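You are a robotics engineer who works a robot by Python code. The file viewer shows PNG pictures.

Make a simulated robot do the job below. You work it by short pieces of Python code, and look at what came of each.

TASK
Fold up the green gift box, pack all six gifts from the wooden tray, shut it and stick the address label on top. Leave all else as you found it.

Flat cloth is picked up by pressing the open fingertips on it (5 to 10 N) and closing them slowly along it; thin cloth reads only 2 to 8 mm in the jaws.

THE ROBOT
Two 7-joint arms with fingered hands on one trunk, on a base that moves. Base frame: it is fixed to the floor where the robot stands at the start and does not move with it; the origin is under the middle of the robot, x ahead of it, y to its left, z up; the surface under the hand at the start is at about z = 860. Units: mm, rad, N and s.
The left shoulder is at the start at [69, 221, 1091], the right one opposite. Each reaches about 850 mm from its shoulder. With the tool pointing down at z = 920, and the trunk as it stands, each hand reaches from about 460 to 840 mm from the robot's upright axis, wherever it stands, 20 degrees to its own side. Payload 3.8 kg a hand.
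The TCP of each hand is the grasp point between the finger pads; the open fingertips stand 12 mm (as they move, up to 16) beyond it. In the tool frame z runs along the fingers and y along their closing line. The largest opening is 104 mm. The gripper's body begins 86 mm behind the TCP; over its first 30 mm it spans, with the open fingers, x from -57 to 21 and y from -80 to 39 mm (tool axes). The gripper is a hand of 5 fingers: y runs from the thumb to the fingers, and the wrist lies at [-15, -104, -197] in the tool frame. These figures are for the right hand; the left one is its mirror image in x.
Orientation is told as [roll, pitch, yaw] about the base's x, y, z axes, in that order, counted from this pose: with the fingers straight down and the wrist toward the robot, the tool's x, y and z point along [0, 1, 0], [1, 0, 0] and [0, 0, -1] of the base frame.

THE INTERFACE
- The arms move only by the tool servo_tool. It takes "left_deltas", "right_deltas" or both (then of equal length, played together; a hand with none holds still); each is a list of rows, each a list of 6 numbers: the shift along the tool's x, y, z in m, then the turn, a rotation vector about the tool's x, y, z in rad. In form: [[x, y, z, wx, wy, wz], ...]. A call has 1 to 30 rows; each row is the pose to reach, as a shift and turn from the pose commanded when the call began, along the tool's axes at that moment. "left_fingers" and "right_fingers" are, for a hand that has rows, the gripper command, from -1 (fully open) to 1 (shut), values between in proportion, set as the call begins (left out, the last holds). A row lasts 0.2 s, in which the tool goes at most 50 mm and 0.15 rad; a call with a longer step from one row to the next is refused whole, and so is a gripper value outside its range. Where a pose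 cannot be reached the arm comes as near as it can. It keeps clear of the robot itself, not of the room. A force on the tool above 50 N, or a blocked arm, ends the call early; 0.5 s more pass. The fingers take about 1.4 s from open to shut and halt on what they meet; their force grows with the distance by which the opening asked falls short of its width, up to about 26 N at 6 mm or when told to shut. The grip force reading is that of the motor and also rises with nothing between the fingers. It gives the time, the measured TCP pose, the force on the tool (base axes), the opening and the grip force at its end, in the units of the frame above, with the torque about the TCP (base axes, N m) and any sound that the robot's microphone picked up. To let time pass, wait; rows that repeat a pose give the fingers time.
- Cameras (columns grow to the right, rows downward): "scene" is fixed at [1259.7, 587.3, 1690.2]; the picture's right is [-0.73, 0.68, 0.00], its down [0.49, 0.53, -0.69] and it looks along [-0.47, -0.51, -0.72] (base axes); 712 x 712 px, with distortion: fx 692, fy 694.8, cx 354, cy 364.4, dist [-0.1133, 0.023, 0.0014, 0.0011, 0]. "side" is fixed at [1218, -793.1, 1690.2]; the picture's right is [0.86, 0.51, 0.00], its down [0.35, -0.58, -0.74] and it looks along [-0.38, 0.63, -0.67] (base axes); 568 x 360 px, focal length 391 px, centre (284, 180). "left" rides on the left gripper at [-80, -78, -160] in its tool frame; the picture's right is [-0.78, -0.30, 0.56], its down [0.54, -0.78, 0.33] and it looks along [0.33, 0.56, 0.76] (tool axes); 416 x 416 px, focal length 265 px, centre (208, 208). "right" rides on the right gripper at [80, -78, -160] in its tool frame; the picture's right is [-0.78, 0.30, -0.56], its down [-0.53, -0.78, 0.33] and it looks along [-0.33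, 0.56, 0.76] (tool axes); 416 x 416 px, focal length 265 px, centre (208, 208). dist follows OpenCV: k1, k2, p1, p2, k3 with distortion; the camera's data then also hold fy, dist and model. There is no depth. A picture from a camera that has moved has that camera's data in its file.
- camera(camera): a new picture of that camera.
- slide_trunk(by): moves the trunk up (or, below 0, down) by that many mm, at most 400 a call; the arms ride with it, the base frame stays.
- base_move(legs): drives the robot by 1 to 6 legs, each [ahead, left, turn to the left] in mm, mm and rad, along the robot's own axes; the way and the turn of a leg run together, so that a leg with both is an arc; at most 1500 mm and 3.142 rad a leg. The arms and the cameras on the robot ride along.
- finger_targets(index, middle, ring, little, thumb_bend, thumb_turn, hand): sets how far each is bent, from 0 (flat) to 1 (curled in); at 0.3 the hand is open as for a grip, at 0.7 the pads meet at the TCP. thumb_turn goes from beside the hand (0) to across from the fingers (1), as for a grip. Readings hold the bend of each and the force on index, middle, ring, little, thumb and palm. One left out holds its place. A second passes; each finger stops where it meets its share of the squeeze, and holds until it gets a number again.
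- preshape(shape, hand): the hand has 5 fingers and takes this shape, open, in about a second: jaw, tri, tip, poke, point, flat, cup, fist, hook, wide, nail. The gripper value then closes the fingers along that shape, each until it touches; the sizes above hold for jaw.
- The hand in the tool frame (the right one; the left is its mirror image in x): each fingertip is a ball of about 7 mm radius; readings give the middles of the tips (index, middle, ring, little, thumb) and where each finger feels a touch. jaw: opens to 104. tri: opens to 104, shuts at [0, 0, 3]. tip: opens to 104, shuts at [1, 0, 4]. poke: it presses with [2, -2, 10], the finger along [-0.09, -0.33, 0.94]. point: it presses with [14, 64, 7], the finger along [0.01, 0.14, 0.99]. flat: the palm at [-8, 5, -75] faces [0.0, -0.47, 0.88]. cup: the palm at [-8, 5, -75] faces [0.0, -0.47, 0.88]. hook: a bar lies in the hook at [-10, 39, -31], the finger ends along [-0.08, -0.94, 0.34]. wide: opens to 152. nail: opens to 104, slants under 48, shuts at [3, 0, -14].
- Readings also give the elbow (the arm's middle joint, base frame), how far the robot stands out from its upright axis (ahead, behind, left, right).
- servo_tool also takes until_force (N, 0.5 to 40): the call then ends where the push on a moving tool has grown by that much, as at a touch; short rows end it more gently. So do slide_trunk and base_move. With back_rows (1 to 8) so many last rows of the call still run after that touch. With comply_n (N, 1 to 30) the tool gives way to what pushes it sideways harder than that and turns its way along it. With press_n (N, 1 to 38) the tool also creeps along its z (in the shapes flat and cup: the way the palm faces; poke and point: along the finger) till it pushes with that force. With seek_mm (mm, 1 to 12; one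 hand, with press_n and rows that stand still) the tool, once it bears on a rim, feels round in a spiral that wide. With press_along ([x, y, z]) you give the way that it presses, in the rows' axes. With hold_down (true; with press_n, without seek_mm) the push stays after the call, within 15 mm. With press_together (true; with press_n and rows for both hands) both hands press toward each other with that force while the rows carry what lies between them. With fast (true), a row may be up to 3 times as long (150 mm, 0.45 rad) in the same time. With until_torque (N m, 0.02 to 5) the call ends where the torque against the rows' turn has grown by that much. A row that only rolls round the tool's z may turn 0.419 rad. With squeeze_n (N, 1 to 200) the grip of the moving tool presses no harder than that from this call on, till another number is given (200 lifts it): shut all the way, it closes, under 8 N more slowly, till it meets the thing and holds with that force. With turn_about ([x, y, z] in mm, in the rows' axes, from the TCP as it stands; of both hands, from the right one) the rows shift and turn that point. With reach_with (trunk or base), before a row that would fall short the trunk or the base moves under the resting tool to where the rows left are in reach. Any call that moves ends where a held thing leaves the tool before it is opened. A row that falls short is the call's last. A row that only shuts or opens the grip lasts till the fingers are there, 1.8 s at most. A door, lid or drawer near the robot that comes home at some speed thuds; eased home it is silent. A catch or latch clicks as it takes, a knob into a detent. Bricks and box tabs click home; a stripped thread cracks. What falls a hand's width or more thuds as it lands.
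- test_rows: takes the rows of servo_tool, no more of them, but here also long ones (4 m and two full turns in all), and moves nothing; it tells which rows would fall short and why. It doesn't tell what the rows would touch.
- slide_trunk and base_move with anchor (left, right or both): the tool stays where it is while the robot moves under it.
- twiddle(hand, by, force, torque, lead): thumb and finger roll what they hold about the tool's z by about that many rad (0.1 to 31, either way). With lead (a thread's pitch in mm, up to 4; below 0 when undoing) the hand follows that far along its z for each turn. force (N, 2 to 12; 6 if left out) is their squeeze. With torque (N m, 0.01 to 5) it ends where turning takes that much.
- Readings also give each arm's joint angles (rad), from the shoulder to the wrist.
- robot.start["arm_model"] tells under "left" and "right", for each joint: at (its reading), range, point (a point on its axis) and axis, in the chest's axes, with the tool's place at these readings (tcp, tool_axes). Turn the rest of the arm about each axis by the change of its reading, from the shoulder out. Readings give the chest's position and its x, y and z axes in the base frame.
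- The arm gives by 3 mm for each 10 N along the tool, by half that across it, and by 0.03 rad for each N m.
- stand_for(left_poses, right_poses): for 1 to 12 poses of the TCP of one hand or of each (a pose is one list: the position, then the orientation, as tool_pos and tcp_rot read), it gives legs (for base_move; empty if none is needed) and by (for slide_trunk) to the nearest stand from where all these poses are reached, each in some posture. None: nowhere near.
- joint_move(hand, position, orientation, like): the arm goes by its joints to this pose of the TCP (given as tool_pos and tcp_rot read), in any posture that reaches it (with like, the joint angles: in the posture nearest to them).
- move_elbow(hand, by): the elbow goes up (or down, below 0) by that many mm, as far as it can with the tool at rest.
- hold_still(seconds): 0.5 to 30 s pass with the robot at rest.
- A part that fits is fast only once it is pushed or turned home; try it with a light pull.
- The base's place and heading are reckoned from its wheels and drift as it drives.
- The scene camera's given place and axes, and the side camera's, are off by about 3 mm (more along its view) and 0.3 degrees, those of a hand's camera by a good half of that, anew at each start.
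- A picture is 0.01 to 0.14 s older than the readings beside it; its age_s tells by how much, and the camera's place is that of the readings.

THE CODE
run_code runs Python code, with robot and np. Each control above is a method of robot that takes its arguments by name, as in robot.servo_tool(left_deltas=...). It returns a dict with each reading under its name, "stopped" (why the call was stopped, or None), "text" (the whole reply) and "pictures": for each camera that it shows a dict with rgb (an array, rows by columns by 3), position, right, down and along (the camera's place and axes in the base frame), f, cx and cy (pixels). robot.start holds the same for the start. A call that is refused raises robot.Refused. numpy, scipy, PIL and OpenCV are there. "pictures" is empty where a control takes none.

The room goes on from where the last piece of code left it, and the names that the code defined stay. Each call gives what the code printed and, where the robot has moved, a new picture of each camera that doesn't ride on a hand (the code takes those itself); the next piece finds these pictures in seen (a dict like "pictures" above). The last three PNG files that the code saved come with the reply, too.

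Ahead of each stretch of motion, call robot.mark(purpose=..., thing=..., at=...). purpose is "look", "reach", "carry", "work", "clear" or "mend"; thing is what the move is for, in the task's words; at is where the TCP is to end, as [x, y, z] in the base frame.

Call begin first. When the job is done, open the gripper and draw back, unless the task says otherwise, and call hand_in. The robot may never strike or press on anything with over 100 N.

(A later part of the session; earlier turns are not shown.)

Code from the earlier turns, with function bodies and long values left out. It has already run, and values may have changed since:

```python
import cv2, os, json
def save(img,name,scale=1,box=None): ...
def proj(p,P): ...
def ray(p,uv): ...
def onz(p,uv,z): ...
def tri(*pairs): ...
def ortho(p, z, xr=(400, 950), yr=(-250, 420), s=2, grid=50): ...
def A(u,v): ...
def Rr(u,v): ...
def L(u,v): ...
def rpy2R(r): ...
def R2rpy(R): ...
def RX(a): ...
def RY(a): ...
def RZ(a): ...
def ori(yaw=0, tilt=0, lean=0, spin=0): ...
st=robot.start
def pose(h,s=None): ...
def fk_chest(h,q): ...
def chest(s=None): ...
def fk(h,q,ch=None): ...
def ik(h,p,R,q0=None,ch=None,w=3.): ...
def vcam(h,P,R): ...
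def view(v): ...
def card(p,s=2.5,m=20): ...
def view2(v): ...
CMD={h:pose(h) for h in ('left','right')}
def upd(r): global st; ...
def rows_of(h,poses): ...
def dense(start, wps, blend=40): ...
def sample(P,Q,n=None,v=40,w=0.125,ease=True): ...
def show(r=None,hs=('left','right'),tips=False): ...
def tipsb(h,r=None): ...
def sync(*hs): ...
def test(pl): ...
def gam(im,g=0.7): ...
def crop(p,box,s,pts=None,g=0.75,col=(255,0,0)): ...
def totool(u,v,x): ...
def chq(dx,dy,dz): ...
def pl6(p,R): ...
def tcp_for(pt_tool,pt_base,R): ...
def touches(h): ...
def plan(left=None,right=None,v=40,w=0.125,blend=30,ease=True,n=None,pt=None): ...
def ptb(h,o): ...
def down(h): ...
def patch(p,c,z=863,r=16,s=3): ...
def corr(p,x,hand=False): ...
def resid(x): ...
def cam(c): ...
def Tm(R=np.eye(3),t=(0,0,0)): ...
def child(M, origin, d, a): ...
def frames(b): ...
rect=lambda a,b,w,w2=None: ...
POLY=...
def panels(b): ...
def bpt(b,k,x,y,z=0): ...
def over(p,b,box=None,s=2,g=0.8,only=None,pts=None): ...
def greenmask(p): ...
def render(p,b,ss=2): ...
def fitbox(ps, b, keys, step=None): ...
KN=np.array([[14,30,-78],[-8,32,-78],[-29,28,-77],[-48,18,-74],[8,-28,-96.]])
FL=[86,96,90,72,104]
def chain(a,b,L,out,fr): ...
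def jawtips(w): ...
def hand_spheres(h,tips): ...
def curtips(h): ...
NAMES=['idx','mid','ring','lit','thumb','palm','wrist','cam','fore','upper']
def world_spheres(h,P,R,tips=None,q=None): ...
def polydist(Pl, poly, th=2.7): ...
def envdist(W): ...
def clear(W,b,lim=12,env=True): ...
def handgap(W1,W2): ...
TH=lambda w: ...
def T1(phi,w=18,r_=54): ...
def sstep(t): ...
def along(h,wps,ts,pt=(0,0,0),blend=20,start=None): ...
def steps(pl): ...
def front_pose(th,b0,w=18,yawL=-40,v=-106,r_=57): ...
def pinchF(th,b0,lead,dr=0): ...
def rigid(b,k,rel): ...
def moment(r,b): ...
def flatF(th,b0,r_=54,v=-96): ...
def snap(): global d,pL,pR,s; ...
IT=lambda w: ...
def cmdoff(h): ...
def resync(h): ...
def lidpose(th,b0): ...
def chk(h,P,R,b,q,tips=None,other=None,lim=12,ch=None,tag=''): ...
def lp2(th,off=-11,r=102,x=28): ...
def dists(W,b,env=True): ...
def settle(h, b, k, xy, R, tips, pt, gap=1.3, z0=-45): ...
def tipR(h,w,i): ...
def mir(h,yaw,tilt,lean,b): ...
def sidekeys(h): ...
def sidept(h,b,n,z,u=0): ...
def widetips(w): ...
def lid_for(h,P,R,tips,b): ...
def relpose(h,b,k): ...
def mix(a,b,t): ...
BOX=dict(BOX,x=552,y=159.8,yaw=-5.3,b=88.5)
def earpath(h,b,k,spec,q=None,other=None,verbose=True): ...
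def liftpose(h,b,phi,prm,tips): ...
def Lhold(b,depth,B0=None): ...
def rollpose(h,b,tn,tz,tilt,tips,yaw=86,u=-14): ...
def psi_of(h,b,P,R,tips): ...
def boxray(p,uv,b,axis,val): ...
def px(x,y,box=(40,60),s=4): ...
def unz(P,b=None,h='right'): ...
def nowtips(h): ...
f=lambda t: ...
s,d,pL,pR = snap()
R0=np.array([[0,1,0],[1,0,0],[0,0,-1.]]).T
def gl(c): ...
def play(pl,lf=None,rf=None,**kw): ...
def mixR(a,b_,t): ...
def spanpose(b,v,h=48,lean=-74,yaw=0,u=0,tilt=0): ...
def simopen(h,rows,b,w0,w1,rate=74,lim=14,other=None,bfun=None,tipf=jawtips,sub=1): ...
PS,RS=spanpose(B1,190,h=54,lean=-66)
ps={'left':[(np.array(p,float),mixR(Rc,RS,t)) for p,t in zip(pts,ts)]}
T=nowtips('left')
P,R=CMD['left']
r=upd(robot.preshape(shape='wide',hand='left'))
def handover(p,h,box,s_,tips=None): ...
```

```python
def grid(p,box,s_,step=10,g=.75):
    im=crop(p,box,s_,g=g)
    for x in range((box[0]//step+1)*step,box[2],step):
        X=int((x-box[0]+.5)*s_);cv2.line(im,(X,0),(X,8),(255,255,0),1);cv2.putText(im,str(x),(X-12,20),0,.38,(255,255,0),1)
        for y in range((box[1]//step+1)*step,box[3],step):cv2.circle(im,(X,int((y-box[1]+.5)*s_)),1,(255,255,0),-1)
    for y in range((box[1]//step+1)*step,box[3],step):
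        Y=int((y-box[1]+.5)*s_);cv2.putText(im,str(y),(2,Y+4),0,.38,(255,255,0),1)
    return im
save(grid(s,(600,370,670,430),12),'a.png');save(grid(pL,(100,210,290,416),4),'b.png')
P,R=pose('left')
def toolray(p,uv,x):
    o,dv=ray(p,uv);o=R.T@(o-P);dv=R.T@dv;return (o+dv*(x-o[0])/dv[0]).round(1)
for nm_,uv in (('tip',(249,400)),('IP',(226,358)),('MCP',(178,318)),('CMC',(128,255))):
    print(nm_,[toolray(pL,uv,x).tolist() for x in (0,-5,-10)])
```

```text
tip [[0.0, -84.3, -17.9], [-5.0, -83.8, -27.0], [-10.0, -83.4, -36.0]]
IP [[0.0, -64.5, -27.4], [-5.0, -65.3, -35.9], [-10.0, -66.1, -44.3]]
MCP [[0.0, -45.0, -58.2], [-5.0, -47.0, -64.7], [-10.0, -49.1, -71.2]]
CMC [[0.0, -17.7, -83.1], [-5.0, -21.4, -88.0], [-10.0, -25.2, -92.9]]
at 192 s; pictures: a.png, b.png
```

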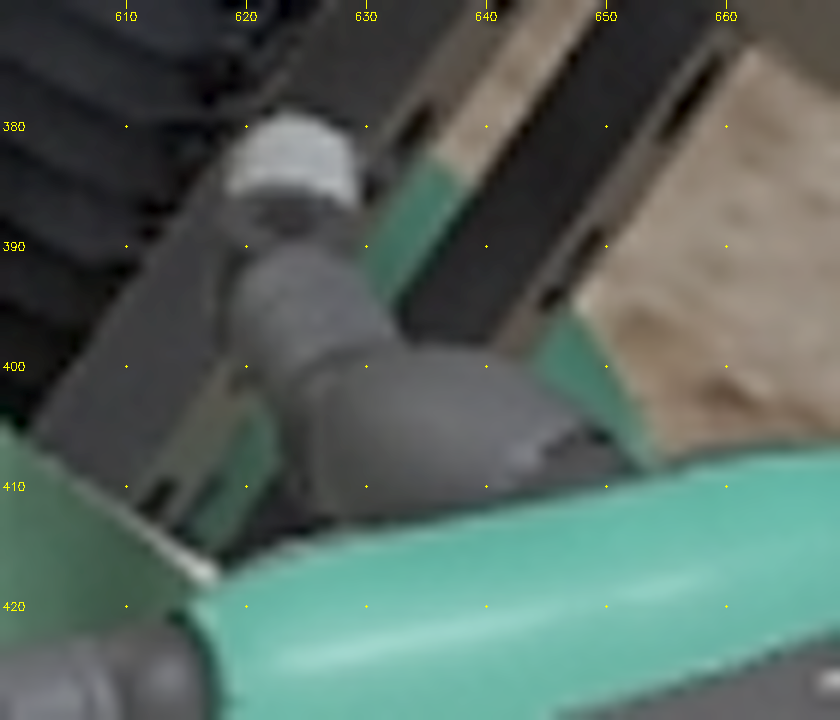

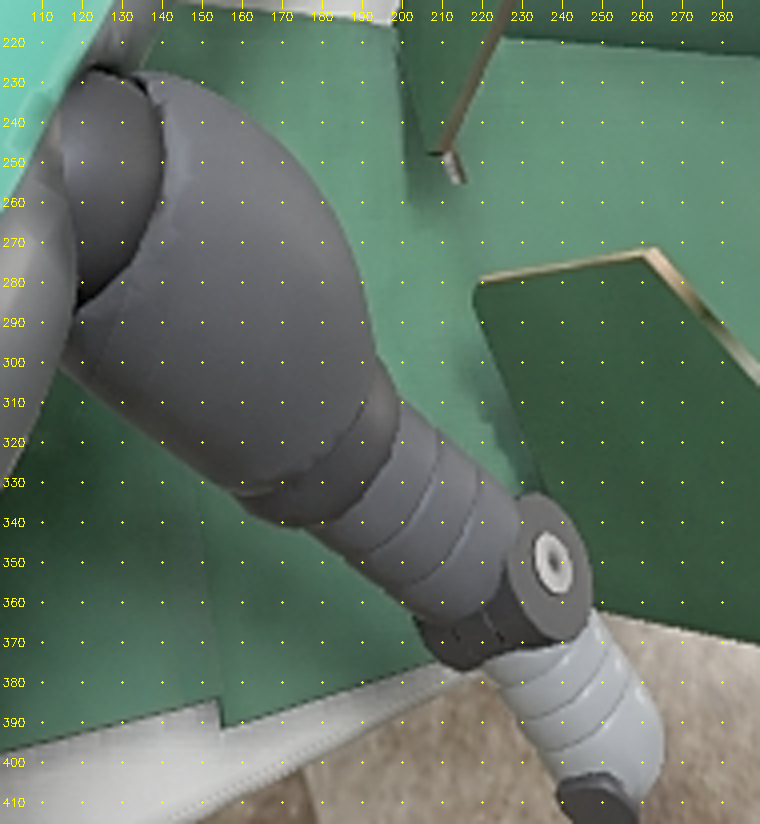

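```python
for nm_,a_,b_ in (('tip',(624,384),(250,397)),('IP',(624.5,390),(226,355)),('MCP',(630,405),(180,315)),('CMC',(646,414),(122,260))):
    X,e=tri((s,a_),(pL,b_));print(nm_,(R.T@(X-P)).round(1),e)
fitbox([pL],BOX,['x','y','yaw','f','b'])
save(np.hstack([over(pL,dict(BOX,fl=a,bl=a),(180,130,350,400),3,only=['fl','bl','front','back']) for a in (70,74)]),'a.png')
```

```text
tip [ -0.6 -83.9 -14.1] [1.4, 1.4]
IP [ -4.6 -64.3 -30.2] [2.2, 2.2]
MCP [  0.4 -43.2 -54.3] [0.8, 0.8]
CMC [ -7.9 -26.3 -93.5] [0.5, 0.5]
{'x': 554.4, 'y': 160.2, 'yaw': -5.7, 'f': 70.7, 'b': 70.2} 6804
at 192 s; pictures: a.png
```

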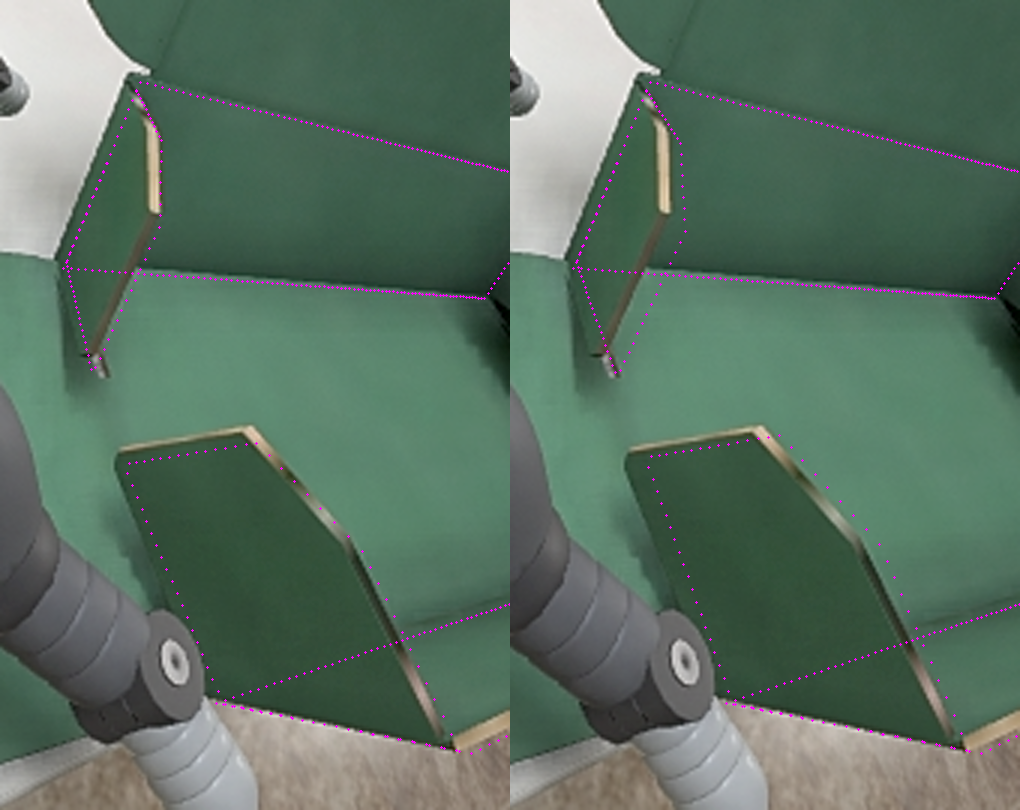

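```python
BOX.update(x=553.3,y=159.5,yaw=-5.6,f=70.5,b=70,fl=70,bl=70)
W150=np.array([[4.9,84.2,-13.9],[-11.5,86.6,-13.4],[-28.2,85.2,-16.9],[-44.8,73.4,-31.8],[-0.2,-84.8,-15.5]])
W104=np.array([[6,59,3],[-11,59,4],[-28,60,0],[-43,57,-19],[0,-60,2.]])
def widetips(w):
    if w<=104:return jawtips(w)
    f=(w-104)/46;t=W104*(1-f)+W150*f;t[:,2]+=6*f*(1-f);return t
def hand_spheres(h,tips):
    tips=np.array(tips,float).copy();S=[]
    def cap(a,b,r0,r1,name):
        n=max(2,int(np.linalg.norm(np.subtract(b,a))/4))
        for t in np.linspace(0,1,n):S.append((*(np.array(a)*(1-t)+np.array(b)*t),r0*(1-t)+r1*t,name))
    ring=np.array([-15,-60,-133.])
    for i in range(5):
        if i==4 and tips[4][1]<-40:
            a=np.array([7,-26,-94.]);e=tips[4];k=np.clip((-e[1]-60)/25,0,1);nrm=np.array([0,.8,.6])*k
            c=[a,a+(e-a)*.425+nrm*8,a+(e-a)*.755+nrm*7,e];rr=[14,11.5,9.5,7.2]
        else:
            c=chain(KN[i],tips[i],FL[i],np.array([0,1,-.3]) if i<4 else np.array([0.3,-1,-.3]),[.515,.3,.185] if i<4 else [.44,.33,.23])
            rr=[9,9,8,6.5] if i<4 else [14,11,9,7]
        for j in range(3):cap(c[j],c[j+1],rr[j],rr[j+1],i)
        if i<4:cap(KN[i],ring+[(KN[i][0]+15)*.5,0,0],12,16,5)
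    cap(ring+[0,-8,-12],[-15,-104,-197],34,40,6);cap([80,-78,-160],[80,-92,-178],20,20,7);cap([10,-85,-170],[80,-88,-172],9,9,7)
    S=np.array(S)
    if h=='left':S[:,0]*=-1
    return S
def pdist(W,b,k):
    Pl=(np.c_[W[:,:3],np.ones(len(W))]@np.linalg.inv(frames(b)[k]).T)[:,:3];dd=polydist(Pl,POLY[k])-W[:,3];i=dd.argmin();return dd[i],Pl[i],i
def s10(b,th,w,R,vin=6,gapF=0.,gapT=0.):
    bb=dict(b,f=th,b=th);tips=widetips(w);S=hand_spheres('left',tips);M=frames(b)['base'][:3,:3]
    tm=tips[1]*[-1,1,1]
    def place(u,hh): 
        P=tcp_for(tm,bpt(b,'base',u,137-vin,hh),R);W=S.copy();W[:,:3]=S[:,:3]@R.T+P;return P,W
    u,hh=115,75
    for it in range(4):
        for hh in np.arange(75,0,-.5):
            P,W=place(u,hh)
            if pdist(W[W[:,4]==4],bb,'fl')[0]<gapT+1.3:break
        for u in np.arange(125,60,-.5):
            P,W=place(u,hh)
            if pdist(W[W[:,4]<4],bb,'back')[0]<gapF+1.3:break
    Wt=W[W[:,4]==4];Wf=W[W[:,4]<4];a=pdist(Wt,bb,'fl');c=pdist(Wf,bb,'back')
    return P,bb,f'u{u} h{hh} thumb@{a[1].round(0)} tool{(R.T@(Wt[a[2],:3]-P)).round(0)} {NAMES[int(Wf[c[2],4])]}@{c[1].round(0)}'
q0=np.array(st['left_joint angles'])
for lean,tilt,yaw in ((-76,0,0),(-76,-10,0),(-76,-10,8),(-85,-10,8)):
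    Rz_=RZ(BOX['yaw']+yaw)@RY(-tilt)@RX(lean)@R0;print('---',lean,tilt,yaw)
    for th,w in ((70,150),(80,124),(90,98)):
        P,bb,txt=s10(BOX,th,w,Rz_);print(th,w,txt);chk('left',P,Rz_,bb,q0,widetips(w),None,lim=9)
```

```text
--- -76 0 0
70 150 u103.5 h64.0 thumb@[52. 69.  7.] tool[ -2. -62. -34.] mid@[ 72. 131. -10.]
 [581. 273. 935.] ik 0.0 0.0 m 0.8 [ 0.27  0.71 -0.31  1.68  1.94 -0.74  0.16]  | idx-lid:-6 idx-wl:-6 mid-wl:-1 mid-back:1 mid-lid:1 thumb-fl:1 mid-bl:4 ring-back:5 ring-bl:6
80 124 u91.0 h63.0 thumb@[43. 73.  7.] tool[ -1. -60. -20.] mid@[ 66. 131. -10.]
 [586. 283. 936.] ik 0.0 0.0 m 0.83 [ 0.28  0.72 -0.29  1.66  1.96 -0.77  0.14]  | idx-wl:-8 idx-lid:-3 mid-back:1 thumb-fl:1 mid-lid:3 mid-bl:4 mid-wl:4 ring-back:4 idx-back:5
90 98 u82.5 h55.0 thumb@[46. 72.  5.] tool[ -1. -51. -16.] idx@[ 77. 142.  -8.]
 [593. 289. 930.] ik 0.0 0.0 m 0.86 [ 0.3   0.7  -0.29  1.61  1.98 -0.79  0.11]  | idx-wl:-5 idx-back:1 thumb-fl:1 idx-lid:2 idx-bl:4 mid-back:4 ring-back:5 ring-bl:7 mid-bl:8
--- -76 -10 0
70 150 u106.0 h35.5 thumb@[62. 63.  7.] tool[ -2. -59. -38.] idx@[ 66. 141. -11.]
 [587. 272. 921.] ik 0.0 0.0 m 0.84 [ 0.35  0.75 -0.39  1.64  1.88 -0.78  0.37]  | idx-back:1 idx-bl:1 thumb-fl:1 idx-wl:3 idx-lid:7 lit-table:7 lit-ol:8
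80 124 u92.5 h36.5 thumb@[53. 69.  6.] tool[ -2. -57. -24.] idx@[ 62. 142. -10.]
 [590. 283. 922.] ik 0.0 0.0 m 0.87 [ 0.36  0.75 -0.37  1.62  1.9  -0.8   0.35]  | idx-back:1 thumb-fl:1 idx-bl:2 idx-wl:6 mid-back:7 ring-back:7 lit-ol:8 lit-table:8 ring-bl:9
90 98 u81.0 h34.5 thumb@[49. 70.  6.] tool[ -1. -51. -16.] ring@[ 20. 139. -10.]
 [594. 289. 919.] ik 0.0 0.0 m 0.9 [ 0.37  0.74 -0.37  1.59  1.91 -0.82  0.32]  | idx-back:1 ring-back:1 thumb-fl:1 idx-bl:2 mid-back:2 ring-bl:3 lit-ol:6 lit-table:6 mid-bl:6
--- -76 -10 8
70 150 u107.0 h29.0 thumb@[75. 56.  8.] tool[ -4. -43. -60.] idx@[ 60. 144.  -9.]
 [589. 260. 915.] ik 0.0 0.0 m 0.73 [ 0.28  0.76 -0.4   1.75  1.72 -0.58  0.55]  | lit-table:0 idx-back:1 idx-bl:1 lit-ol:1 thumb-fl:2 idx-wl:8 palm-ol:8
80 124 u93.0 h30.5 thumb@[61. 66.  5.] tool[ -3. -47. -45.] idx@[ 55. 142. -11.]
 [591. 273. 916.] ik 0.0 0.0 m 0.75 [ 0.27  0.78 -0.39  1.74  1.77 -0.6   0.51]  | idx-back:1 idx-bl:1 lit-ol:1 thumb-fl:1 lit-table:2 ring-back:8 mid-back:9
90 98 u82.5 h30.0 thumb@[55. 70.  4.] tool[ -3. -45. -34.] idx@[ 52. 141. -11.]
 [595. 281. 914.] ik 0.0 0.0 m 0.78 [ 0.28  0.78 -0.38  1.71  1.8  -0.61  0.47]  | lit-ol:0 idx-back:1 lit-table:1 ring-back:1 thumb-fl:1 idx-bl:2 ring-bl:3 mid-back:4 mid-bl:8
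--- -85 -10 8
70 150 u106.5 h37.5 thumb@[75. 59.  4.] tool[ -4. -43. -60.] idx@[ 65. 144.  -9.]
 [589. 262. 926.] ik 0.0 0.0 m 0.76 [ 0.22  0.7  -0.35  1.72  1.92 -0.56  0.39]  | idx-back:1 idx-bl:1 thumb-fl:1 lit-ol:3 idx-wl:4 lit-table:5 idx-lid:7 palm-ol:7 lit-bl:8
80 124 u92.0 h38.5 thumb@[57. 68.  4.] tool[ -3. -49. -41.] idx@[ 60. 138. -11.]
 [590. 275. 925.] ik 0.0 0.0 m 0.78 [ 0.21  0.71 -0.32  1.7   1.96 -0.59  0.36]  | idx-back:1 idx-bl:1 thumb-fl:1 lit-ol:2 lit-table:5 mid-back:6 palm-ol:6 ring-back:6 idx-wl:7
90 98 u82.5 h37.0 thumb@[52. 71.  5.] tool[ -2. -46. -30.] ring@[ 22. 137. -10.]
 [595. 283. 921.] ik 0.0 0.0 m 0.82 [ 0.22  0.7  -0.31  1.67  1.98 -0.62  0.33]  | lit-ol:0 ring-back:1 thumb-fl:1 idx-back:2 idx-bl:2 palm-ol:2 lit-table:3 palm-sl:3 mid-back:4
at 192 s; pictures: none, as the robot has not moved
```

```python
for lean,tilt,yaw,vin in ((-78,-9,-3,6),(-78,-9,-6,7),(-78,-9,-9,9),(-72,-7,-6,8)):
    Rz_=RZ(BOX['yaw']+yaw)@RY(-tilt)@RX(lean)@R0;print('---',lean,tilt,yaw,vin)
    for th,w in ((70,150),(80,128),(90,106)):
        P,bb,txt=s10(BOX,th,w,Rz_,vin);print(th,w,txt);chk('left',P,Rz_,bb,q0,widetips(w),None,lim=9)
```

```text
--- -78 -9 -3 6
70 150 u107.5 h41.5 thumb@[54. 67.  6.] tool[ -1. -69. -28.] idx@[ 71. 142. -10.]
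 [587. 277. 926.] ik 0.0 0.0 m 0.88 [ 0.37  0.72 -0.37  1.58  1.95 -0.85  0.29]  | idx-wl:-1 idx-back:1 thumb-fl:1 idx-bl:2 idx-lid:5
80 128 u92.5 h44.0 thumb@[44. 74.  3.] tool[ -1. -64. -17.] idx@[ 69. 143. -10.]
 [587. 286. 929.] ik 0.0 0.0 m 0.87 [ 0.37  0.73 -0.35  1.58  1.97 -0.87  0.28]  | idx-back:1 idx-bl:1 idx-wl:1 thumb-fl:1 idx-lid:4 mid-back:6 ring-back:6 ring-bl:8
90 106 u81.0 h42.5 thumb@[41. 76.  1.] tool[ -1. -56. -12.] idx@[ 64. 143. -10.]
 [590. 292. 926.] ik 0.0 0.0 m 0.86 [ 0.37  0.73 -0.34  1.55  1.98 -0.89  0.26]  | idx-back:1 ring-back:1 thumb-fl:1 idx-bl:2 mid-back:2 ring-bl:3 idx-wl:4 mid-bl:6 idx-lid:7
--- -78 -9 -6 7
70 150 u107.5 h45.0 thumb@[44. 73.  3.] tool[ -0. -81. -19.] idx@[ 75. 142. -10.]
 [587. 280. 930.] ik 0.0 0.0 m 0.86 [ 0.41  0.71 -0.37  1.53  1.97 -0.93  0.25]  | idx-wl:-4 idx-back:1 thumb-fl:1 idx-bl:3 idx-lid:3
80 128 u93.0 h45.0 thumb@[43. 75.  0.] tool[ -1. -67. -13.] idx@[ 70. 142. -10.]
 [588. 288. 930.] ik 0.0 0.0 m 0.85 [ 0.41  0.72 -0.36  1.52  1.99 -0.95  0.24]  | idx-back:1 idx-wl:1 thumb-fl:1 idx-bl:2 idx-lid:4 mid-back:6 ring-back:7 ring-bl:9
90 106 u81.0 h43.0 thumb@[37. 74.  3.] tool[ -0. -59.  -3.] idx@[ 65. 142. -10.]
 [590. 294. 927.] ik 0.0 0.0 m 0.84 [ 0.42  0.71 -0.35  1.49  1.99 -0.96  0.22]  | idx-back:1 thumb-fl:1 idx-bl:2 mid-back:2 ring-back:2 ring-bl:3 idx-wl:4 idx-lid:7 mid-bl:7
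--- -78 -9 -9 9
70 150 u108.0 h44.5 thumb@[43. 74. -2.] tool[  0. -85. -15.] idx@[ 75. 140. -11.]
 [588. 283. 929.] ik 0.0 0.0 m 0.84 [ 0.45  0.69 -0.38  1.47  1.99 -1.01  0.22]  | idx-wl:-4 idx-back:1 thumb-fl:1 idx-bl:3 idx-lid:3
80 128 u93.5 h45.5 thumb@[38. 75. -0.] tool[  0. -73.  -6.] idx@[ 70. 140. -11.]
 [589. 290. 930.] ik 0.0 0.0 m 0.83 [ 0.46  0.7  -0.37  1.46  2.   -1.02  0.21]  | idx-wl:0 idx-back:1 thumb-fl:1 idx-bl:3 idx-lid:4 mid-back:7 ring-back:8
90 106 u81.0 h44.0 thumb@[35. 74.  3.] tool[  0. -61.   1.] idx@[ 66. 140. -11.]
 [591. 295. 928.] ik 0.0 0.0 m 0.83 [ 0.46  0.69 -0.36  1.44  2.   -1.04  0.19]  | idx-back:1 thumb-fl:1 idx-bl:2 mid-back:2 ring-back:2 idx-wl:3 ring-bl:4 idx-lid:5 mid-bl:8
--- -72 -7 -6 8
70 150 u106.5 h50.0 thumb@[41. 74.  4.] tool[ -0. -81. -19.] idx@[ 77. 131.  -9.]
 [585. 279. 930.] ik 0.0 0.0 m 0.9 [ 0.43  0.74 -0.39  1.59  1.9  -0.91  0.27]  | idx-wl:-8 idx-lid:-1 idx-back:1 thumb-fl:1 idx-bl:5 mid-back:8
80 128 u95.0 h49.0 thumb@[43. 74.  3.] tool[ -1. -67. -13.] idx@[ 75. 139. -11.]
 [589. 286. 930.] ik 0.0 0.0 m 0.92 [ 0.44  0.74 -0.38  1.56  1.91 -0.93  0.25]  | idx-wl:-5 idx-back:1 thumb-fl:1 idx-lid:3 idx-bl:4 mid-back:7 ring-back:9
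90 106 u83.0 h46.0 thumb@[40. 75.  3.] tool[ -1. -58.  -8.] idx@[ 69. 139. -12.]
 [591. 291. 928.] ik 0.0 0.0 m 0.91 [ 0.44  0.74 -0.38  1.54  1.92 -0.94  0.23]  | idx-wl:0 idx-back:1 thumb-fl:1 idx-bl:3 mid-back:4 ring-back:4 idx-lid:5 ring-bl:6
at 192 s; pictures: none, as the robot has not moved
```

```python
RH=RZ(BOX['yaw']-3.5)@RY(11)@RX(-79)@R0
H10={}
for th,w in ((70,150),(76,137),(83,121),(90,105)):
    P,bb,txt=s10(BOX,th,w,RH,7);H10[th]=P;print(th,w,txt);chk('left',P,RH,bb,q0,widetips(w),None,lim=9)
Mb=frames(BOX)['base'][:3,:3]
PA=H10[70]+Mb@[5,0,3.5]
Pc,Rc=CMD['left']
pl=plan(left=[(PA+Mb@[-3,38,2],mixR(Rc,RH,.8)),(PA+Mb@[1,14,2],RH),(PA,RH)],v=18,w=.1,blend=10);steps(pl)
simopen('left',pl['left'],BOX,150,150,tipf=widetips,lim=12);p10=pl
```

```text
70 150 u105.5 h37.0 thumb@[54. 68.  5.] tool[ -1. -69. -28.] idx@[ 67. 142. -11.]
 [586. 277. 925.] ik 0.0 0.0 m 0.88 [ 0.38  0.72 -0.37  1.57  1.95 -0.87  0.32]  | idx-back:1 idx-bl:1 thumb-fl:1 idx-wl:2 idx-lid:6 lit-table:7 lit-ol:9
76 137 u97.0 h39.0 thumb@[46. 72.  4.] tool[ -1. -68. -20.] idx@[ 65. 142. -10.]
 [587. 282. 927.] ik 0.0 0.0 m 0.87 [ 0.38  0.73 -0.36  1.57  1.96 -0.88  0.31]  | idx-back:1 thumb-fl:1 idx-bl:2 idx-wl:3 idx-lid:6 mid-back:8 ring-back:9
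83 121 u88.0 h39.5 thumb@[44. 74.  3.] tool[ -1. -62. -16.] idx@[ 63. 142. -10.]
 [588. 288. 926.] ik 0.0 0.0 m 0.86 [ 0.38  0.73 -0.36  1.55  1.97 -0.89  0.3 ]  | idx-back:1 idx-bl:1 thumb-fl:1 mid-back:4 ring-back:4 idx-wl:5 ring-bl:6 idx-lid:8 lit-ol:9
90 105 u81.5 h38.0 thumb@[44. 75.  2.] tool[ -1. -55. -12.] ring@[ 22. 137. -10.]
 [592. 291. 924.] ik 0.0 0.0 m 0.85 [ 0.39  0.72 -0.36  1.52  1.98 -0.91  0.28]  | ring-back:1 thumb-fl:1 idx-back:2 idx-bl:3 mid-back:3 ring-bl:3 lit-ol:7 mid-bl:7 idx-wl:8
left max step 15.0 0.083
1 w150 [572. 329. 913.] ik 0.0 0.0 m 0.81 [ 0.23  0.83 -0.25  1.67  1.94 -0.81  0.12]  | 
2 w150 [579. 324. 919.] ik 0.0 0.0 m 0.86 [ 0.28  0.81 -0.28  1.62  1.96 -0.85  0.17]  | 
3 w150 [587. 318. 926.] ik 0.0 0.0 m 0.85 [ 0.35  0.78 -0.31  1.57  1.98 -0.89  0.22]  | 
4 w150 [592. 306. 931.] ik 0.0 0.0 m 0.85 [ 0.39  0.75 -0.34  1.54  1.99 -0.91  0.27]  | thumb-fl:11
5 w150 [593. 291. 930.] ik 0.0 0.0 m 0.86 [ 0.4   0.73 -0.36  1.54  1.98 -0.9   0.3 ]  | thumb-fl:4 idx-wl:7 idx-back:11 idx-bl:12
6 w150 [592. 281. 929.] ik 0.0 0.0 m 0.87 [ 0.4   0.72 -0.38  1.55  1.96 -0.88  0.32]  | idx-wl:2 thumb-fl:5 idx-back:7 idx-bl:7 idx-lid:10 lit-table:11
7 w150 [591. 276. 929.] ik 0.0 0.0 m 0.88 [ 0.4   0.72 -0.39  1.56  1.96 -0.87  0.32]  | idx-wl:0 idx-back:4 idx-bl:5 thumb-fl:6 idx-lid:8 lit-table:11
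at 192 s; pictures: none, as the robot has not moved
```

```python
RA=RZ(BOX['yaw']-3.5)@RY(12.3)@RX(-79)@R0
PA=H10[70]+Mb@[4.5,0,2]
pl=plan(left=[(PA+Mb@[-3,38,3],mixR(Rc,RA,.8)),(PA+Mb@[1,14,2],RA),(PA,RA)],v=18,w=.1,blend=10);steps(pl)
simopen('left',pl['left'][-3:],BOX,150,150,tipf=widetips,lim=12)
robot.mark(purpose='reach',thing='front and back walls of the gift box (to hold them upright)',at=[float(v) for v in PA.round(0)])
r=play(pl);show(r,tips=True);snap()
save(over(pL,BOX,None,2),'b.png');save(over(s,BOX,(460,300,680,500),4),'a.png');save(over(pR,BOX,None,2),'c.png')
```

```text
left max step 15.4 0.086
1 w150 [593. 291. 929.] ik 0.0 0.0 m 0.87 [ 0.41  0.73 -0.37  1.54  1.96 -0.91  0.33]  | thumb-fl:5 idx-wl:9 lit-table:10 idx-back:11 idx-bl:12
2 w150 [592. 281. 928.] ik 0.0 0.0 m 0.88 [ 0.41  0.72 -0.38  1.55  1.95 -0.89  0.34]  | idx-wl:5 thumb-fl:5 idx-back:7 idx-bl:7 lit-table:8 idx-lid:11 lit-ol:11
3 w150 [591. 276. 927.] ik 0.0 0.0 m 0.89 [ 0.41  0.72 -0.39  1.56  1.94 -0.88  0.35]  | idx-wl:3 idx-back:5 idx-bl:5 thumb-fl:6 lit-table:8 idx-lid:9 lit-ol:10
t 193.4 stopped None | sound []
  left pos [588.3, 279.1, 926.9] rot [-1.375, 0.22, -0.162] F [0.1, -0.2, -0.4] w 151.7 ff [0.0, 0.1, 0.1, 0.1, 0.1, 0.0] q [ 0.41  0.73 -0.39  1.56  1.94 -0.89  0.35] elb [205. 560. 985.]
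    bend [0.14, 0.16, 0.13, 0.02, 0.0, 1.0] tips(base) [[671.0, 278.0, 917.0], [669.0, 280.5, 900.9], [667.2, 288.4, 884.7], [659.4, 310.9, 873.6], [510.4, 307.1, 948.9]]
  right pos [532.5, 7.6, 924.0] rot [-0.021, -0.563, 1.435] F [1.5, 1.2, 11.1] w 33.2 ff [2.0, 8.9, 0.2, 0.1, 0.1, 0.0] q [-1.05  2.21  0.53  1.7   0.38  0.8   0.92] elb [ 287. -294. 1247.]
    bend [0.42, 0.41, 0.46, 0.46, 0.75, 1.0] tips(base) [[530.7, 47.7, 944.4], [548.4, 45.5, 946.2], [564.7, 36.6, 945.1], [578.4, 29.6, 957.3], [532.9, 5.0, 920.1]]
at 193 s; pictures: scene, side, b.png, a.png, c.png
```

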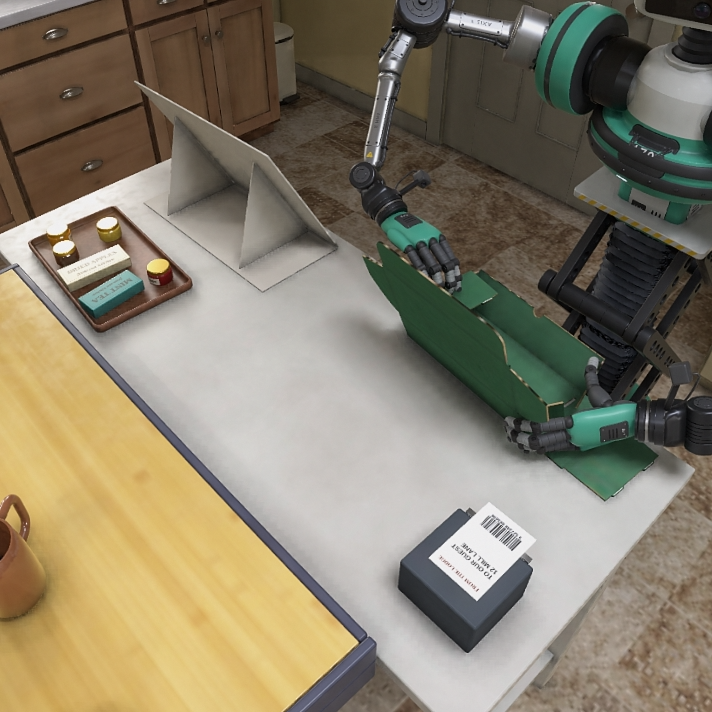

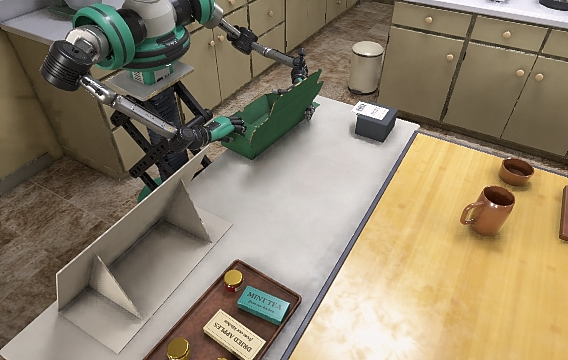

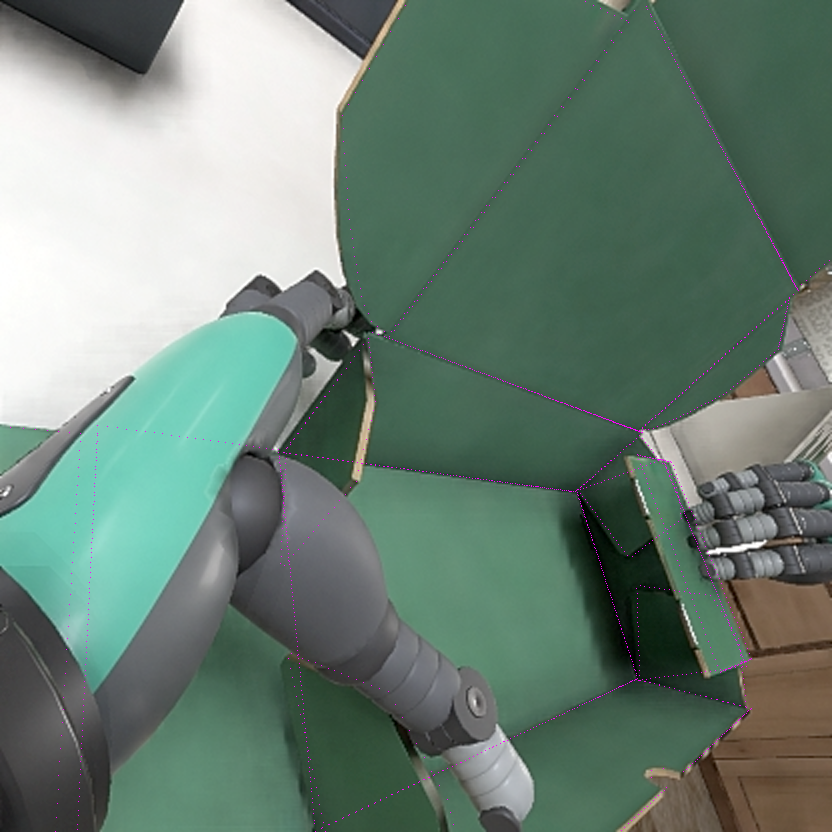

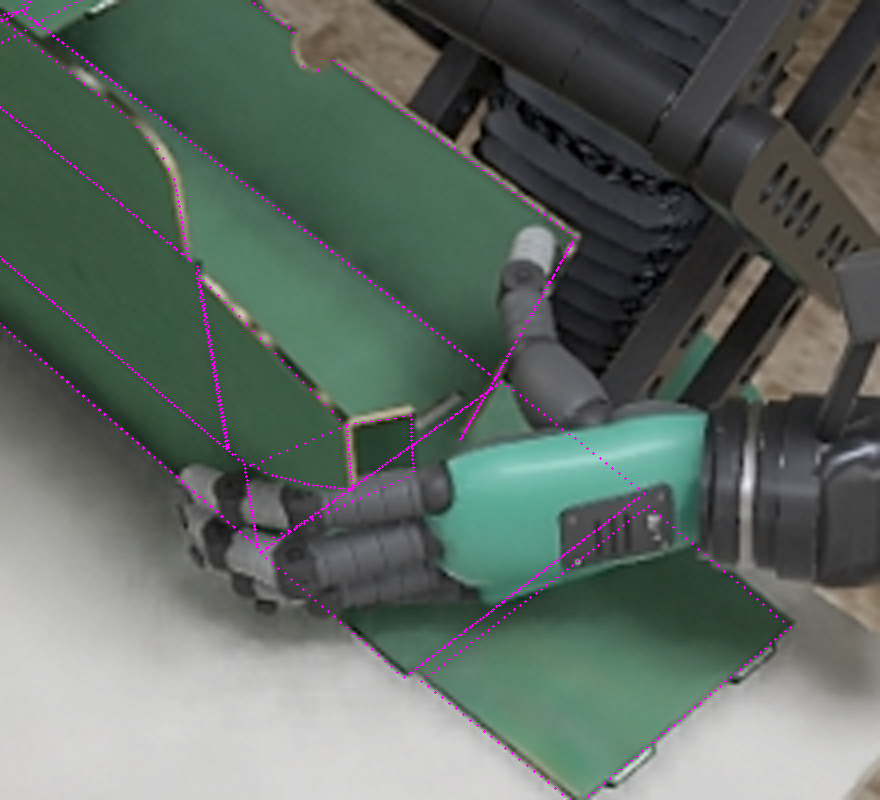

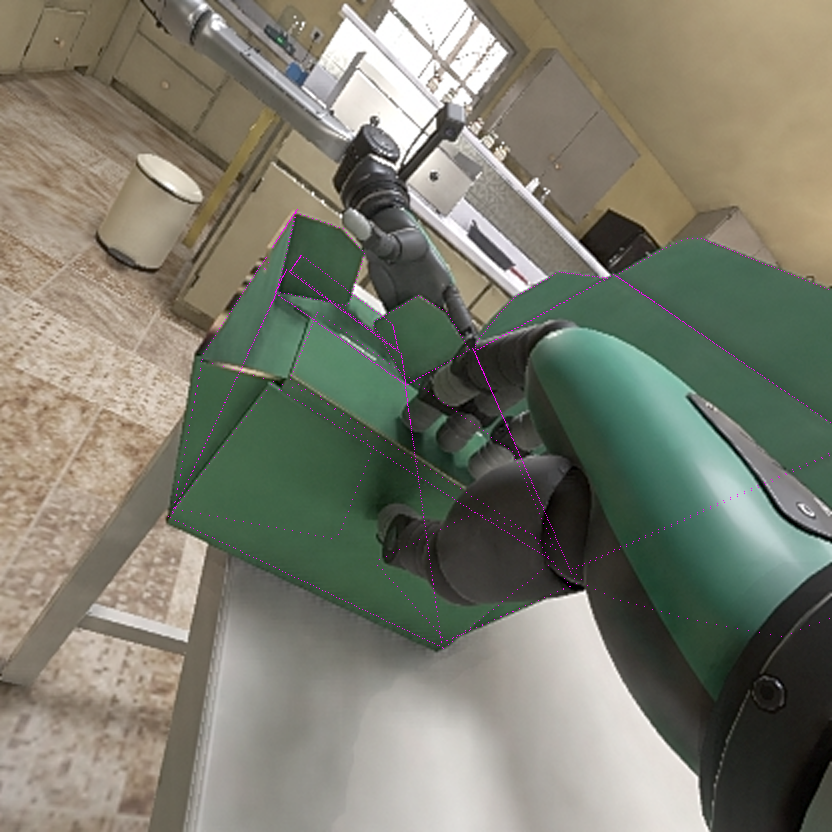

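```python
def RHt(t): return RZ(BOX['yaw']-3.5)@RY(t)@RX(-79)@R0
Pc,Rc=CMD['left'];piv=np.array([11.5,86.6,-13.4]);c0=Pc+Rc@piv
rows=[]
for k in np.linspace(0,1,6)[1:]:
    Rk=RHt(12.3-4.6*k);rows.append((tcp_for(piv,c0+Mb@[-2*k,-1*k,0],Rk),Rk))
for P,R in rows[::2]: print(clear(world_spheres('left',P,R),BOX,8))
robot.mark(purpose='work',thing='front and back walls of the gift box (hold upright)',at=[float(v) for v in rows[-1][0].round(0)])
r=play({'left':rows},until_force=2.5);show(r,tips=True);touches('left');print(resync('left'));snap()
save(over(pL,BOX,None,2),'b.png');save(over(pR,BOX,(80,80,280,280),4),'c.png')
```

```text
idx-wl:3 idx-back:4 idx-bl:4 thumb-fl:4 idx-lid:7 lit-table:7
thumb-fl:-1 idx-wl:2 idx-back:3 idx-bl:3 idx-lid:6 lit-table:6
thumb-fl:-5 idx-back:1 idx-bl:1 idx-wl:2 idx-lid:5 lit-table:6 lit-ol:8
t 194.9 stopped stopped in row 5 (left hand): the force on the tool changed by as much as was asked; the commanded pose now lies on the row's line, as far along as the tool got | sound []
  left pos [587.7, 276.9, 926.0] rot [-1.369, 0.167, -0.164] F [0.9, 0.0, 3.0] w 151.7 ff [0.0, 0.0, 0.0, 0.0, 2.4, 0.0] q [ 0.39  0.71 -0.36  1.56  1.96 -0.88  0.28] elb [199. 552. 976.]
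    bend [0.14, 0.16, 0.13, 0.02, 0.0, 1.0] tips(base) [[670.8, 275.5, 920.6], [669.7, 278.0, 904.3], [668.7, 285.8, 888.0], [661.6, 308.3, 876.5], [508.6, 303.9, 942.6]]
  right pos [533.1, 6.5, 927.8] rot [-0.025, -0.573, 1.437] F [-0.4, -0.7, 4.7] w 30.3 ff [1.3, 4.1, 0.1, 0.0, 0.1, 0.0] q [-1.05  2.2   0.53  1.7   0.39  0.81  0.92] elb [ 285. -294. 1244.]
    bend [0.44, 0.44, 0.47, 0.46, 0.75, 1.0] tips(base) [[531.5, 43.0, 946.6], [548.9, 40.8, 947.1], [565.5, 32.9, 949.7], [578.9, 28.1, 961.5], [533.5, 4.0, 923.9]]
touch raw [None, None, None, None, [8.6, -59.5, -33.3]]
  finger 4 base [535.1 320.4 934.2] from tip (tool) [  8.5  24.6 -19.3] d 32.4
[ 0.7  0.5 -1.2]
at 195 s; pictures: scene, side, b.png, c.png
```

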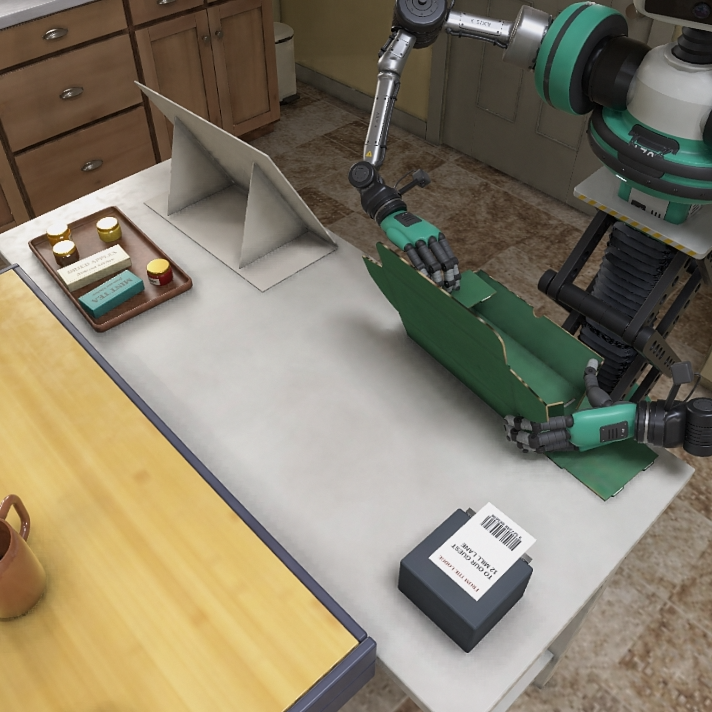

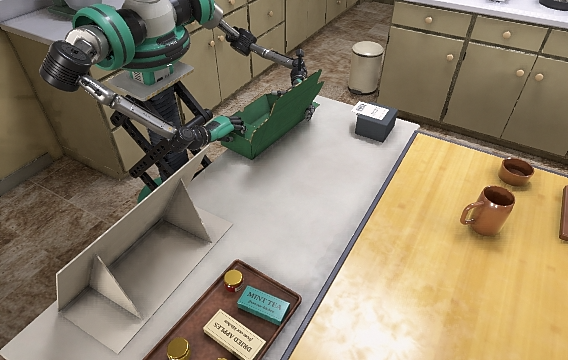

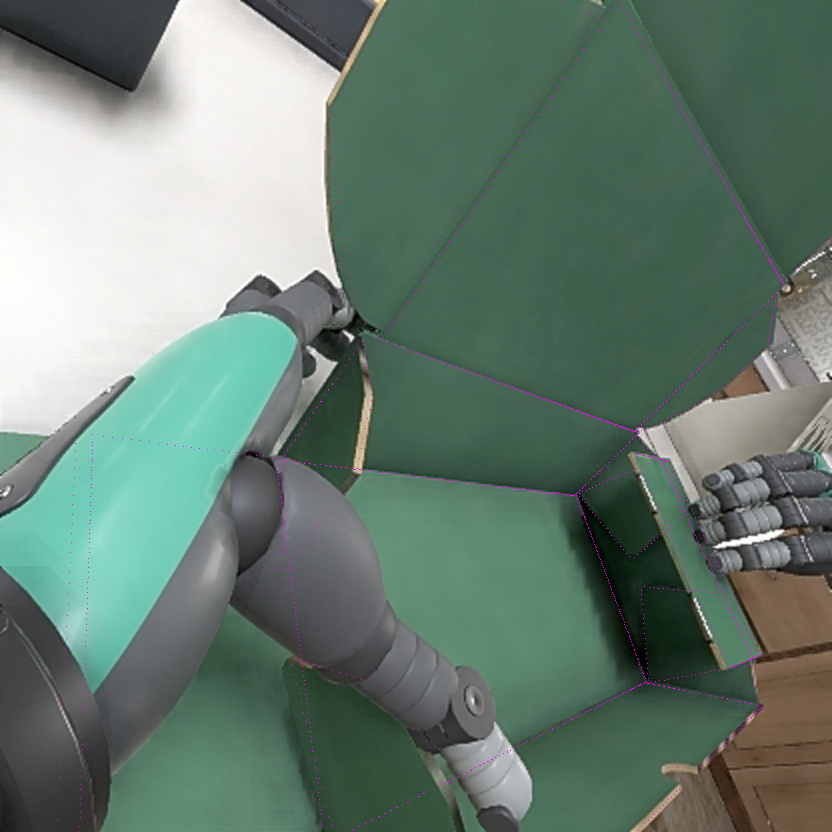

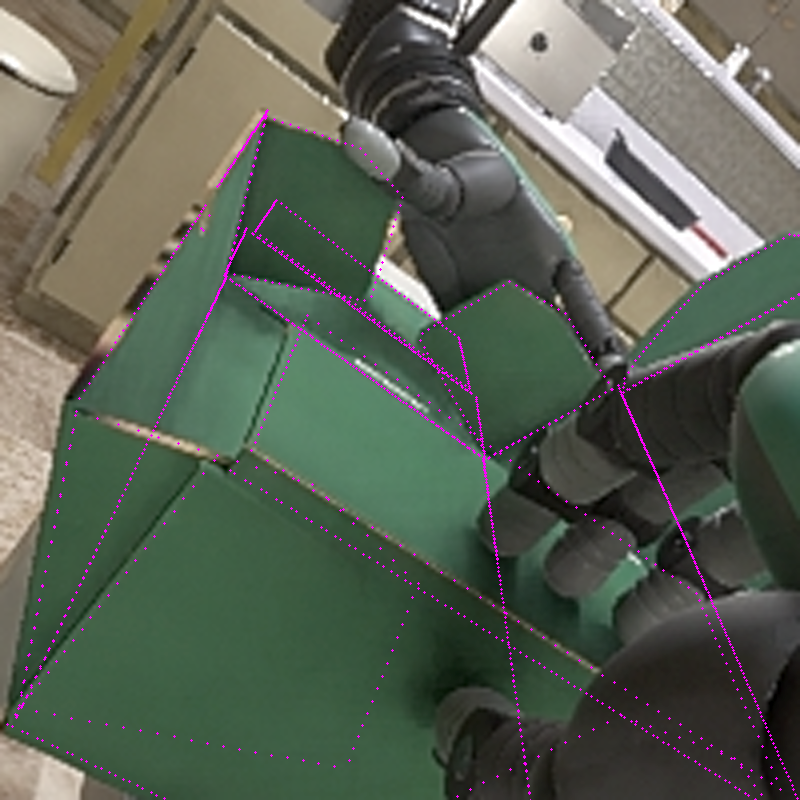

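```python
print(resync('right'))
Pc,Rc=CMD['left'];print(Pc.round(1),np.round(R2rpy(Rc),3),np.round(R2rpy(RHt(11)),3))
Pm,bb,txt=s10(BOX,79,128,RHt(11),8);print(Pm.round(1),txt)
piv=widetips(128)[1]*[-1,1,1]
Rk=RHt(8.6);Pk=tcp_for(piv,Pm+RHt(11)@piv+[0,0,-.5],Rk);print(Pk.round(1),clear(world_spheres('left',Pk,Rk,widetips(128)),bb,8))
rows=along('left',[(Pk,Rk)],[.2,.55,.9,1])
robot.mark(purpose='work',thing='front and back walls of the gift box (hold upright)',at=[float(v) for v in Pk.round(0)])
r=play({'left':rows},lf=-0.684,squeeze_n=7.9);show(r,tips=True);touches('left');print(r['left_fingertips']);snap()
B2=fitbox([pL],dict(BOX,f=78,b=78),['f','b','x','yaw'])
save(over(pL,B2,None,2),'b.png');save(over(pR,B2,(80,80,280,280),4),'c.png')
```

```text
[-0.7  2.4 -3.5]
[588.4 277.4 924.8] [-1.37  0.17 -0.16] [-1.38  0.19 -0.16]
[588.4 284.3 925.7] u93.0 h38.5 thumb@[47. 72.  5.] tool[ -1. -64. -17.] idx@[ 63. 141. -11.]
[587.4 284.4 922.2] thumb-fl:-4 idx-back:0 idx-bl:1 idx-wl:5 idx-lid:7 lit-ol:7 mid-back:7 ring-back:7 lit-table:8
t 197.0 stopped stopped in row 4 (left hand): the held thing left the tool; the commanded pose is now the measured one | sound []
  left pos [587.5, 284.1, 920.9] rot [-1.382, 0.139, -0.153] F [1.1, 1.1, -0.6] w 127.4 ff [1.3, 0.1, 0.0, 0.1, 0.0, 0.1] q [ 0.35  0.7  -0.33  1.54  1.98 -0.88  0.22] elb [194. 552. 972.]
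    bend [0.25, 0.24, 0.25, 0.2, 0.02, 1.0] tips(base) [[656.5, 276.6, 917.9], [654.4, 278.5, 902.1], [651.5, 283.4, 885.4], [650.9, 307.1, 874.2], [525.9, 296.4, 930.3]]
  right pos [532.3, 9.4, 928.6] rot [-0.025, -0.575, 1.439] F [-1.1, -0.3, 2.7] w 29.0 ff [0.7, 1.9, 0.0, 0.0, 0.1, 0.1] q [-1.05  2.2   0.53  1.7   0.39  0.81  0.92] elb [ 285. -294. 1244.]
    bend [0.45, 0.45, 0.46, 0.46, 0.75, 1.0] tips(base) [[529.9, 45.7, 946.6], [547.7, 44.0, 946.8], [564.4, 38.6, 949.7], [578.0, 31.1, 962.3], [532.7, 6.9, 924.7]]
touch raw [[-9.0, 61.0, -17.8], None, None, None, None]
  finger 0 base [651.3 290.2 924.5] from tip (tool) [ -3.1  -8.1 -13.5] d 16.0
[[-5.9, 69.1, -4.3], [10.0, 68.9, -2.8], [27.6, 67.7, -4.0], [43.5, 65.1, -24.7], [-0.1, -63.4, -2.8]]
{'f': 75.7, 'b': 70.7, 'x': 549.9, 'yaw': -3.5} 6405
at 197 s; pictures: scene, side, b.png, c.png
```

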